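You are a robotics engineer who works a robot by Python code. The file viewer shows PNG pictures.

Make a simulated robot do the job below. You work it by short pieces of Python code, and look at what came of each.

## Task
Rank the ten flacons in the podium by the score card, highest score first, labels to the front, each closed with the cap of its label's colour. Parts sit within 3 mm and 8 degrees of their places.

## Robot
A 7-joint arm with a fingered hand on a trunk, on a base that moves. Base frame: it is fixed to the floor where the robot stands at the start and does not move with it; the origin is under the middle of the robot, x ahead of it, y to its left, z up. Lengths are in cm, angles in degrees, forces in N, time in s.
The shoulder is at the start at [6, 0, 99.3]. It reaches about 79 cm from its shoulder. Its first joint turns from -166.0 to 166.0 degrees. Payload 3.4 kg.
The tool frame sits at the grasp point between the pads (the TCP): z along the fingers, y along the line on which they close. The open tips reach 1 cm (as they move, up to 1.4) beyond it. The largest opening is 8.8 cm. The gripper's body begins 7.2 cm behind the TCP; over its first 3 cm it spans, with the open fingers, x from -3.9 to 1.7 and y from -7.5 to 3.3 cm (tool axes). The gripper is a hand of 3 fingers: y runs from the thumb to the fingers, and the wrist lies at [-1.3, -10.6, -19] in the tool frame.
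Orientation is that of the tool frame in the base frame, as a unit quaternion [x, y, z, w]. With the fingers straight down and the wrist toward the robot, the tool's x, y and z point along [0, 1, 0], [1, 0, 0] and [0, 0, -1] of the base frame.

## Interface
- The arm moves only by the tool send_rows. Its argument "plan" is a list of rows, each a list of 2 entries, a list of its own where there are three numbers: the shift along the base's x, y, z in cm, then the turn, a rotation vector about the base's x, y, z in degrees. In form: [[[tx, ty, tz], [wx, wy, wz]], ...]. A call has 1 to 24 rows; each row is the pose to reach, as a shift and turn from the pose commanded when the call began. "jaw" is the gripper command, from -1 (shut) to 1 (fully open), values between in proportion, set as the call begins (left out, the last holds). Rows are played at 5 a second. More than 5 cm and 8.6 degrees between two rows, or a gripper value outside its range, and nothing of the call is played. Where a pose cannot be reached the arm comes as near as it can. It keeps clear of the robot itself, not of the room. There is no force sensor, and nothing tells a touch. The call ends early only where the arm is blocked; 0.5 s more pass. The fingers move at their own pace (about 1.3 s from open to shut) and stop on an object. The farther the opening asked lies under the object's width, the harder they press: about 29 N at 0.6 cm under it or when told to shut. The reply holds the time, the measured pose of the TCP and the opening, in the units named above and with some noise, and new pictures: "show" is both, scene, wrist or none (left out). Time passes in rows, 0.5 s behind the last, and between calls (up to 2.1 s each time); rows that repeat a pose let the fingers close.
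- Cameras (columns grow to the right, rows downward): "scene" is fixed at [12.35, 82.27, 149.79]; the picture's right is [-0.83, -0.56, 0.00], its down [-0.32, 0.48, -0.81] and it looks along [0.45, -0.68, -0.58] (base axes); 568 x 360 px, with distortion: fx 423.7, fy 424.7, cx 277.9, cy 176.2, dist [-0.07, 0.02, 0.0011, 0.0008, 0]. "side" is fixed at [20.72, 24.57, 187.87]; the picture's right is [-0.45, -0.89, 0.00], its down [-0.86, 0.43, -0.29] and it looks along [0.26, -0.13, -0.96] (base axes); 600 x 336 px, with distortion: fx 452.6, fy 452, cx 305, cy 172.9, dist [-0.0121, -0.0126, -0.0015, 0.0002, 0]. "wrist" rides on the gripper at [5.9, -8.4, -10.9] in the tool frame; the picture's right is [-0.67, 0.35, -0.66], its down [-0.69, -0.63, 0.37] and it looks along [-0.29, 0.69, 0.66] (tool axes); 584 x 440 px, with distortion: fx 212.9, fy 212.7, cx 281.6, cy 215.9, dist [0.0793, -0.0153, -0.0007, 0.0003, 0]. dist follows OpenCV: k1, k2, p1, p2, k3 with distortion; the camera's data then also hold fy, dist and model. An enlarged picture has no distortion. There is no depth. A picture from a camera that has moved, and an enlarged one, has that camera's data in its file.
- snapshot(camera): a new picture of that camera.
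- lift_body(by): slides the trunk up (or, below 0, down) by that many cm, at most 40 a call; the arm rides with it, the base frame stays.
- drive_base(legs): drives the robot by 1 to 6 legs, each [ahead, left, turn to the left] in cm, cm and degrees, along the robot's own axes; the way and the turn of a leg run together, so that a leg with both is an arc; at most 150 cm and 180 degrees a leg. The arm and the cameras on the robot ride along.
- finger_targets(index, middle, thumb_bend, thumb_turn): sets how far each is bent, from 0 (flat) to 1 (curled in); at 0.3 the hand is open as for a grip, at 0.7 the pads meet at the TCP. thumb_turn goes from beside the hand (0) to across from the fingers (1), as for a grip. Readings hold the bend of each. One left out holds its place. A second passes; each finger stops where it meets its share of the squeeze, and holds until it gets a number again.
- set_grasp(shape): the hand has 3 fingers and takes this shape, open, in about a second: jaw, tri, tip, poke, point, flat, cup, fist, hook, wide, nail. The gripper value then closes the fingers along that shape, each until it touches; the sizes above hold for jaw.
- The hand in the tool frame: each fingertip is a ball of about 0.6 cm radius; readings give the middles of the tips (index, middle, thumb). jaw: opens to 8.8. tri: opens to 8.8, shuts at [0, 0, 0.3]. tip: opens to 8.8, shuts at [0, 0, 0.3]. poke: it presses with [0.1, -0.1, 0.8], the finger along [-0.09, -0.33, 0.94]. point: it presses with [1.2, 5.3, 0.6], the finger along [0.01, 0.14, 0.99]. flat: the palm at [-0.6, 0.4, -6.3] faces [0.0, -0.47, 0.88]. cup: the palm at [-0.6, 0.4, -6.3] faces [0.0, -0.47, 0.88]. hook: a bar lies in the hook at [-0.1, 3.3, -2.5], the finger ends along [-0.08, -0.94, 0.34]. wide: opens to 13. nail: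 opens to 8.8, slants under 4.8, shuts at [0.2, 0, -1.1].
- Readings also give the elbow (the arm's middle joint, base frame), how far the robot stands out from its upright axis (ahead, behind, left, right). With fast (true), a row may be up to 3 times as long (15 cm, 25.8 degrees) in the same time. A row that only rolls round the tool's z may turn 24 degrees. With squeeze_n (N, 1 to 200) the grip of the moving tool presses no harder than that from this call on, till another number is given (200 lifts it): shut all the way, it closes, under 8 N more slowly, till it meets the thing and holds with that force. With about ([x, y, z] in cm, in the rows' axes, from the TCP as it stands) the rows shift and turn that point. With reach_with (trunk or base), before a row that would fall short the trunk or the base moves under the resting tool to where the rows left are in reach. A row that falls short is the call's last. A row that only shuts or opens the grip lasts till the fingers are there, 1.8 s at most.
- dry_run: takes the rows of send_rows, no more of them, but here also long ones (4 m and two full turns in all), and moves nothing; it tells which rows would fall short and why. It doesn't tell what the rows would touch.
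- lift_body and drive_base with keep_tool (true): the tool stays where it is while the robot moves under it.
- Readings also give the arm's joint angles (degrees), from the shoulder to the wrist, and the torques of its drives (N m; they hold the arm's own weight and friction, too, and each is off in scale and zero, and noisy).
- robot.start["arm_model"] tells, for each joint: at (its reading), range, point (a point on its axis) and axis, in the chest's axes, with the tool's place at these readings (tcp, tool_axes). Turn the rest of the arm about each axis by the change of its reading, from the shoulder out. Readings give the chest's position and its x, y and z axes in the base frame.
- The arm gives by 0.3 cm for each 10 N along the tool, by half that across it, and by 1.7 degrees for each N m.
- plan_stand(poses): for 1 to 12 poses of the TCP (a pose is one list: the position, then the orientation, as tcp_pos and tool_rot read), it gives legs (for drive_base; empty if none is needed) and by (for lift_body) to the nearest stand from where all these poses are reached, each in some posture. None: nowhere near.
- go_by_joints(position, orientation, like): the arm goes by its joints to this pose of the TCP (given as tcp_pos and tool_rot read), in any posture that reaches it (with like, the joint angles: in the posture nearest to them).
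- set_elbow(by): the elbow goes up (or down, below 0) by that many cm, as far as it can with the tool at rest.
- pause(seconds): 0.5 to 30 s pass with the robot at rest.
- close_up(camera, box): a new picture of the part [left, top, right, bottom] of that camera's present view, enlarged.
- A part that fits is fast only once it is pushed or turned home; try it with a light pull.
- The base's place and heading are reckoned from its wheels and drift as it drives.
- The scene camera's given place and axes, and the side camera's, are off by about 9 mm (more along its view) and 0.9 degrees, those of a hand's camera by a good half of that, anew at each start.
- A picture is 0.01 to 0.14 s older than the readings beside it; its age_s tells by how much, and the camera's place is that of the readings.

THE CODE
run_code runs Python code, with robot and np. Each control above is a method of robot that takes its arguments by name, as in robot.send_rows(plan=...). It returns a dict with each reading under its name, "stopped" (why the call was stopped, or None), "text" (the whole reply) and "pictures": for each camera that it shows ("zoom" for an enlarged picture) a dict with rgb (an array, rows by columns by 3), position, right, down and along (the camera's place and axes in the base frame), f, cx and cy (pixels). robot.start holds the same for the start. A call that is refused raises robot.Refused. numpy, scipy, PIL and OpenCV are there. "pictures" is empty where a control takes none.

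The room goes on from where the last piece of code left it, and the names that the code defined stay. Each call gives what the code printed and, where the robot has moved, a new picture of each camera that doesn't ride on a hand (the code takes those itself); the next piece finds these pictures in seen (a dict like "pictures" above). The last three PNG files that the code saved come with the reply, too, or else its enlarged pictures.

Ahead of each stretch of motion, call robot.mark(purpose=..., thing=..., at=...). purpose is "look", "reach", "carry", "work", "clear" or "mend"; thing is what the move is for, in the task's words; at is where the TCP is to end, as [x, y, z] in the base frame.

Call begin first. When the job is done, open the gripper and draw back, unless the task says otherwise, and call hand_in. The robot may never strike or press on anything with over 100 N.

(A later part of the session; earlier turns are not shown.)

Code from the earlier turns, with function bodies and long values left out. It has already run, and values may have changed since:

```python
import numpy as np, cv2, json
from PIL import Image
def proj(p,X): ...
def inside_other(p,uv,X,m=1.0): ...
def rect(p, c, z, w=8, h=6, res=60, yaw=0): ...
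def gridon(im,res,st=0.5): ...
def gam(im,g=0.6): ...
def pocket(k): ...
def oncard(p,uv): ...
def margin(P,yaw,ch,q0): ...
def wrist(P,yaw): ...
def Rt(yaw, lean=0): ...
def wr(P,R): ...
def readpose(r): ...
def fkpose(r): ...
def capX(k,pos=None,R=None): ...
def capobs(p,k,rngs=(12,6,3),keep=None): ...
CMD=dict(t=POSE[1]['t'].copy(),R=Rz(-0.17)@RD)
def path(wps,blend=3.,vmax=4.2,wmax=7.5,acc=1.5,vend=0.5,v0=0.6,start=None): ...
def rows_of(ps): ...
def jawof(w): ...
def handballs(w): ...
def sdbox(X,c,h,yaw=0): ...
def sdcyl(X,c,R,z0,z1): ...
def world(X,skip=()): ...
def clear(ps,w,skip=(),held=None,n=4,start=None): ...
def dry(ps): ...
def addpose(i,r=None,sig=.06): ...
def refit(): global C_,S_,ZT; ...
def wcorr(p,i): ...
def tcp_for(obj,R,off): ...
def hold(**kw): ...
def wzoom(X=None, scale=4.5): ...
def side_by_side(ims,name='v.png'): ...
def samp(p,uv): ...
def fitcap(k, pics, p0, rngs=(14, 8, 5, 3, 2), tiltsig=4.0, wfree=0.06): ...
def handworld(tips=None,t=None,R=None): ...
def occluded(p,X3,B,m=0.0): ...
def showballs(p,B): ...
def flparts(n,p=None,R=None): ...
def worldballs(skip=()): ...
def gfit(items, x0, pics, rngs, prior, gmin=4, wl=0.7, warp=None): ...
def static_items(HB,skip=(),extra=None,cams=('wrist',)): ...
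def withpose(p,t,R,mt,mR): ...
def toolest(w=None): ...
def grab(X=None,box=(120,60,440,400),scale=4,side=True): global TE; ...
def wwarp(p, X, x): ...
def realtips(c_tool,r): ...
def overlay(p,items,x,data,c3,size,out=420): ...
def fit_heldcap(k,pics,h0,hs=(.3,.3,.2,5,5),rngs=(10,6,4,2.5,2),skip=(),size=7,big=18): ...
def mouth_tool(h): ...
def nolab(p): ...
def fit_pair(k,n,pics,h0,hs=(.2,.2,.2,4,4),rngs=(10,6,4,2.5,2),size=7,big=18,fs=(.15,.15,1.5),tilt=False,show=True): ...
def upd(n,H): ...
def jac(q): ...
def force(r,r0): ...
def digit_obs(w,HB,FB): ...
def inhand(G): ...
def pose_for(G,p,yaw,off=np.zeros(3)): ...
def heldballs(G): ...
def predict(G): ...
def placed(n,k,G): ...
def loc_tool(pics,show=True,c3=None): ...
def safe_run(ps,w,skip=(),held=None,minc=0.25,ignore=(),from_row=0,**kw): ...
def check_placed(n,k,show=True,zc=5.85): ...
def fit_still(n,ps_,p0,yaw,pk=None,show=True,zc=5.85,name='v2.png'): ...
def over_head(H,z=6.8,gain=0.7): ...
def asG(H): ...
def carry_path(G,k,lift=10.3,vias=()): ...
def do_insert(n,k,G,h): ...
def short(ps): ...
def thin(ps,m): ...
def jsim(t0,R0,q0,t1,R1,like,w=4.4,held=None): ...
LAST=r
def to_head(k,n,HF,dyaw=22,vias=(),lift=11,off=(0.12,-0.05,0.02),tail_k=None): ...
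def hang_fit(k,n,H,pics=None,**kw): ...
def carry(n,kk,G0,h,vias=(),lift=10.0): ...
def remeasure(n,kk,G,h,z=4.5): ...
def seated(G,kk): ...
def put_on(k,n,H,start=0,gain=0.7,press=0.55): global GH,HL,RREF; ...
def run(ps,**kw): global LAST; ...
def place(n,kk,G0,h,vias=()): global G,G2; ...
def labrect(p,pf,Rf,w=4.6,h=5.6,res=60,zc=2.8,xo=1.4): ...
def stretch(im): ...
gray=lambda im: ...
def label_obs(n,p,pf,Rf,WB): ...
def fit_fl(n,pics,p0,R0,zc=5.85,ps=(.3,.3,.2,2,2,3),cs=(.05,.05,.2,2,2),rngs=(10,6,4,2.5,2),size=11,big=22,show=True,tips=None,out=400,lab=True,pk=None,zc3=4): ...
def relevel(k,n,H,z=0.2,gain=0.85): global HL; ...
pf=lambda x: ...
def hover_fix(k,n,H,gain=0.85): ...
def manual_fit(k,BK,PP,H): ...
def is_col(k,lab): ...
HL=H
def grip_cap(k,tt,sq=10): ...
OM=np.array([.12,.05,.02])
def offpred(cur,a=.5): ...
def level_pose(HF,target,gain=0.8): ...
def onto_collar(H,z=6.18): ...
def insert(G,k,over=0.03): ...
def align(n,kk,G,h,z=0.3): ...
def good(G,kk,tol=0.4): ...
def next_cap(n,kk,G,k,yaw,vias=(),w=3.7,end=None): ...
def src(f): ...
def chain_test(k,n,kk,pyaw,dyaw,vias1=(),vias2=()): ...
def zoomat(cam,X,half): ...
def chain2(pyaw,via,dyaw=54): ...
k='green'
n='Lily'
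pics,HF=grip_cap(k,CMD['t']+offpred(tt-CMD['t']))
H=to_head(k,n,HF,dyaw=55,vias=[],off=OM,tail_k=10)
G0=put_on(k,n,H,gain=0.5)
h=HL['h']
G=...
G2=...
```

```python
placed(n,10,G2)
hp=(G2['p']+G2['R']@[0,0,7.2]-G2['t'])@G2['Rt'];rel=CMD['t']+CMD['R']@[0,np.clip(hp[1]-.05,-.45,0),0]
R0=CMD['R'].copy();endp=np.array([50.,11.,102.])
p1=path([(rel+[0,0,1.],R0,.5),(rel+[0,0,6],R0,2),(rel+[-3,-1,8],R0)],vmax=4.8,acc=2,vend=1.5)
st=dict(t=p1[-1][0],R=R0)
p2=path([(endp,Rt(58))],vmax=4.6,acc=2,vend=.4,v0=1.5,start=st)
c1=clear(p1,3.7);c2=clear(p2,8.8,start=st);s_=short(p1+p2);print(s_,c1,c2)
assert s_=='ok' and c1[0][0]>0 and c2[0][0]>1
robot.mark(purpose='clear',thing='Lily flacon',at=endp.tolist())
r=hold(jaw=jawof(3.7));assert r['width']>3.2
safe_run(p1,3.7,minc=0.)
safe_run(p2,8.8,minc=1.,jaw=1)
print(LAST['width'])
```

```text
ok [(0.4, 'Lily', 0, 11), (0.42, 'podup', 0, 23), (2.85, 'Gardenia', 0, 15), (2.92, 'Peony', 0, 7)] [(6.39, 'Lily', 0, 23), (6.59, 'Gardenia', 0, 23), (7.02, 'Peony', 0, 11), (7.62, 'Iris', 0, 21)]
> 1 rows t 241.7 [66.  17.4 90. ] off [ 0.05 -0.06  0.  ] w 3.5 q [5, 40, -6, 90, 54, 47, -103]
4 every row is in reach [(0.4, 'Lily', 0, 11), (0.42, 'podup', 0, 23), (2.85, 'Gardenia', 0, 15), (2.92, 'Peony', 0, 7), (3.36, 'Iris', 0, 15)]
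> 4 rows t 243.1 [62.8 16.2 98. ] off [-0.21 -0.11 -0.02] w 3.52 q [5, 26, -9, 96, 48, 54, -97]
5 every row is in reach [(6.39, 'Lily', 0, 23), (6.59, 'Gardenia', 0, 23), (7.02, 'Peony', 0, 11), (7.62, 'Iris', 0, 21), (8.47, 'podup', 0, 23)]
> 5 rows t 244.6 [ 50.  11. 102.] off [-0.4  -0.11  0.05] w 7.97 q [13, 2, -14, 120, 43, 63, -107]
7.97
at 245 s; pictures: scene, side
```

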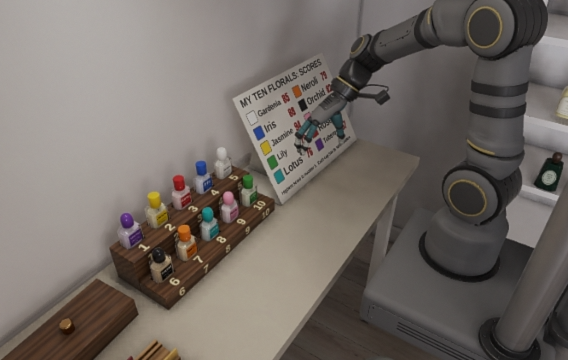

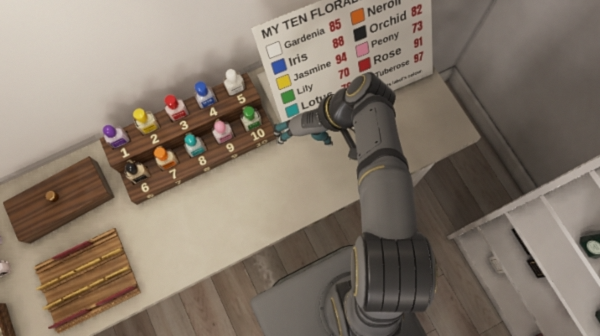

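```python
order=['Tuberose','Jasmine','Rose','Iris','Gardenia','Orchid','Neroli','Lotus','Peony','Lily']
tiles=[]
for i,nn in enumerate(order):
    ps_,res_=check_placed(nn,i+1,show=False)
    p=ps_[0];c0=proj(p,(pocket(i+1)+[0,0,3.4])[None])[0].astype(int)
    tiles.append(np.array(Image.fromarray(p['rgb']).crop((c0[0]-90,c0[1]-125,c0[0]+90,c0[1]+125)).resize((360,500),Image.LANCZOS)))
Image.fromarray(np.vstack([np.hstack(tiles[:5]),np.hstack(tiles[5:])])).save('a.png')
now={c_:robot.snapshot(camera=c_)['pictures'][c_]['rgb'] for c_ in ('scene','side')}
rows=[np.hstack([cv2.resize(robot.start['pictures'][c_]['rgb'],(900,540)),cv2.resize(now[c_],(900,540))]) for c_ in ('scene','side')]
Image.fromarray(np.vstack(rows)).save('b.png')
z=robot.close_up(camera='side',box=[90,40,290,152+60])['pictures']['zoom']['rgb']
Image.fromarray(z).resize((z.shape[1]*2,z.shape[0]*2),Image.LANCZOS).save('c.png')
```

```text
Tuberose base - pocket [ 0.05  0.04 -1.32] yaw 0.2 lean [-0.1 -0.7] cap off [ 0.05 -0.01] mouth 5.8 tilt [ 0.3 -0.8] med 0.21 [('sc', 'cap', 113), ('sc', 'lab', 116), ('si', 'cap', 101), ('si', 'lab', 96)]
Jasmine base - pocket [ 0.04 -0.08 -1.32] yaw -0.5 lean [-0.  -0.4] cap off [ 0.02 -0.  ] mouth 5.83 tilt [0.2 0.1] med 0.28 [('sc', 'cap', 119), ('sc', 'lab', 108), ('si', 'cap', 110), ('si', 'lab', 92)]
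Rose base - pocket [ 0.06 -0.05 -1.31] yaw -0.1 lean [-0.  -0.7] cap off [ 0.05 -0.02] mouth 5.82 tilt [-0.2 -0.8] med 0.31 [('sc', 'cap', 113), ('sc', 'lab', 101), ('si', 'cap', 107), ('si', 'lab', 91)]
Iris base - pocket [-0.07  0.11 -1.3 ] yaw 0.4 lean [-0.1 -0.6] cap off [ 0.04 -0.02] mouth 5.78 tilt [-0.2  0.3] med 0.21 [('sc', 'cap', 108), ('sc', 'lab', 96), ('si', 'cap', 106), ('si', 'lab', 89)]
Gardenia base - pocket [-0.12  0.11 -1.29] yaw 0.8 lean [ 0.1 -0.4] cap off [ 0.03 -0.02] mouth 5.75 tilt [-0.8  0.4] med 0.33 [('sc', 'cap', 63), ('sc', 'lab', 54), ('si', 'cap', 65), ('si', 'lab', 60)]
Orchid base - pocket [ 0.   -0.04 -1.36] yaw 0.2 lean [-0.  -0.7] cap off [0.07 0.  ] mouth 5.8 tilt [ 1.3 -2.2] med 0.2 [('sc', 'cap', 85), ('sc', 'lab', 113), ('si', 'cap', 62), ('si', 'lab', 87)]
Neroli base - pocket [-0.05 -0.02 -1.36] yaw -0.1 lean [-0.1 -0.3] cap off [ 0.03 -0.02] mouth 5.8 tilt [-0.6  0.1] med 0.19 [('sc', 'cap', 119), ('sc', 'lab', 106), ('si', 'cap', 102), ('si', 'lab', 86)]
Lotus base - pocket [-0.09  0.05 -1.38] yaw -0.1 lean [-0.   0.1] cap off [ 0.06 -0.  ] mouth 5.79 tilt [-0.2 -1.8] med 0.25 [('sc', 'cap', 103), ('sc', 'lab', 100), ('si', 'cap', 89), ('si', 'lab', 84)]
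Peony base - pocket [ 0.06  0.08 -1.37] yaw 0.5 lean [ 0. -0.] cap off [-0.01  0.  ] mouth 5.82 tilt [-0.1  0.7] med 0.21 [('sc', 'cap', 97), ('sc', 'lab', 91), ('si', 'cap', 89), ('si', 'lab', 82)]
Lily base - pocket [-0.07  0.01 -1.34] yaw 0.1 lean [-0.  -0.3] cap off [ 0.03 -0.02] mouth 5.8 tilt [-0.3 -0.1] med 0.25 [('sc', 'cap', 103), ('sc', 'lab', 88), ('si', 'cap', 98), ('si', 'lab', 81)]
at 252 s; pictures: a.png, b.png, c.png
```

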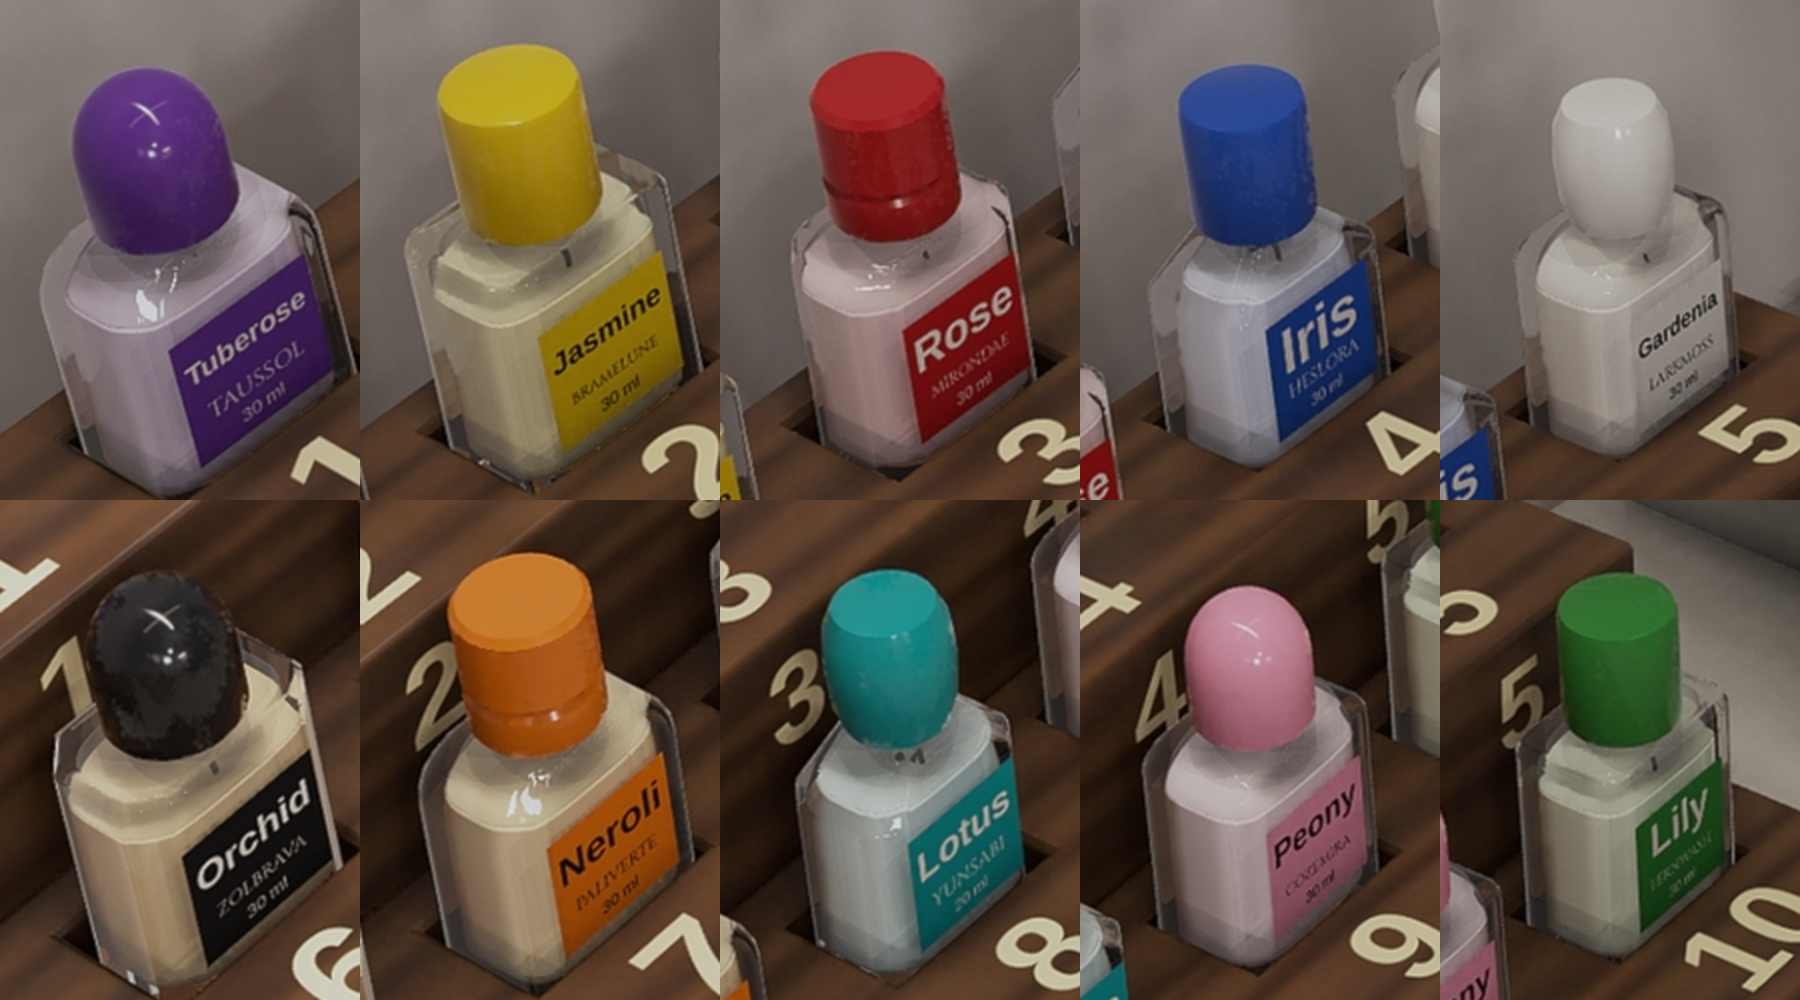

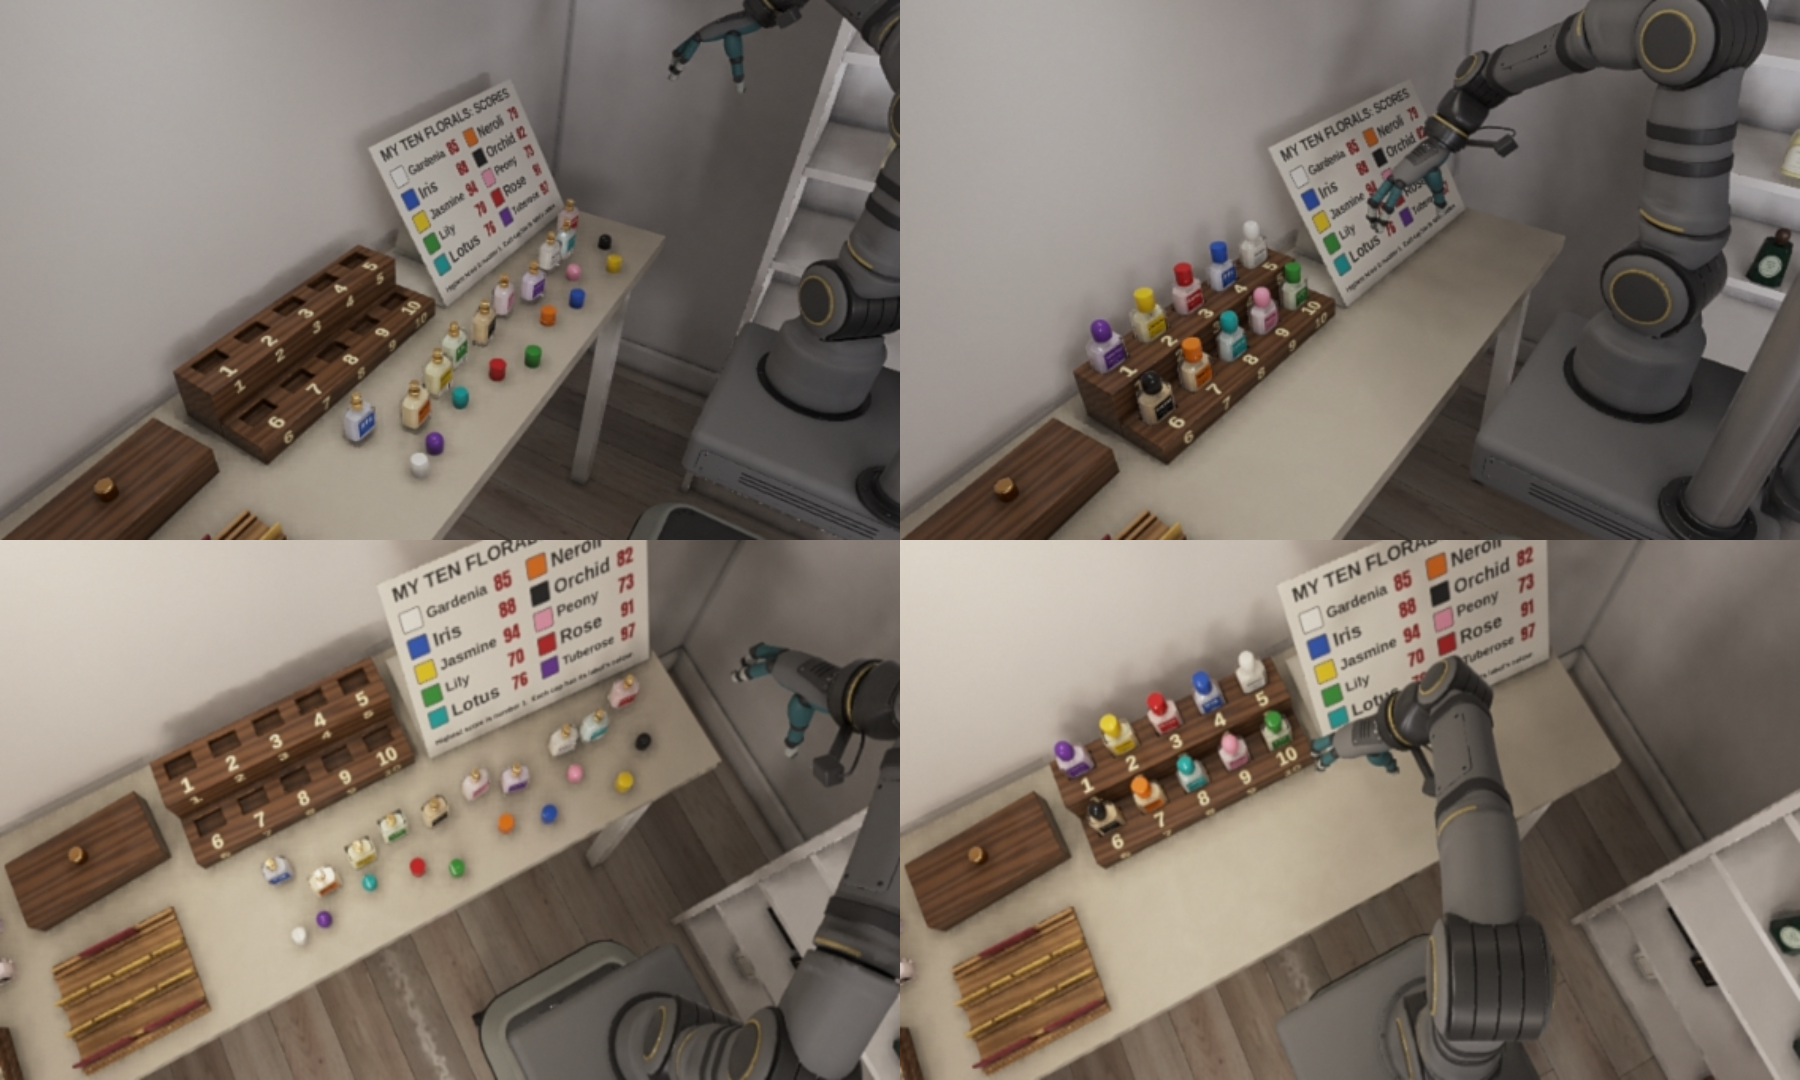

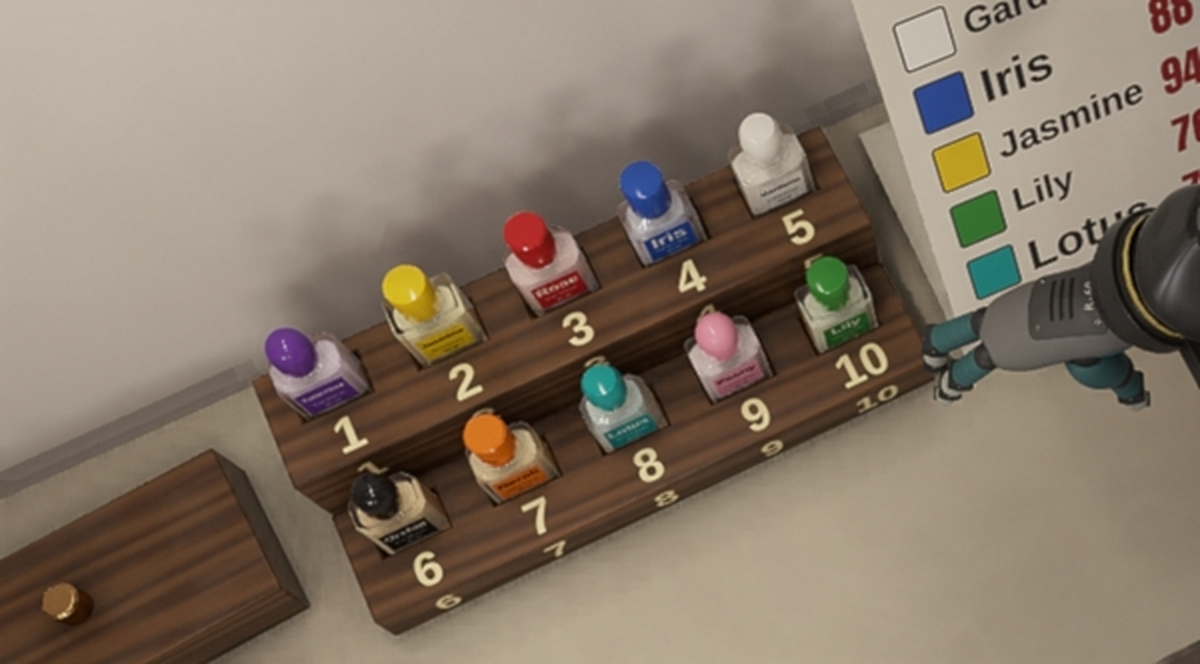

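Request:
hand_in()

```text
Handed in.
```

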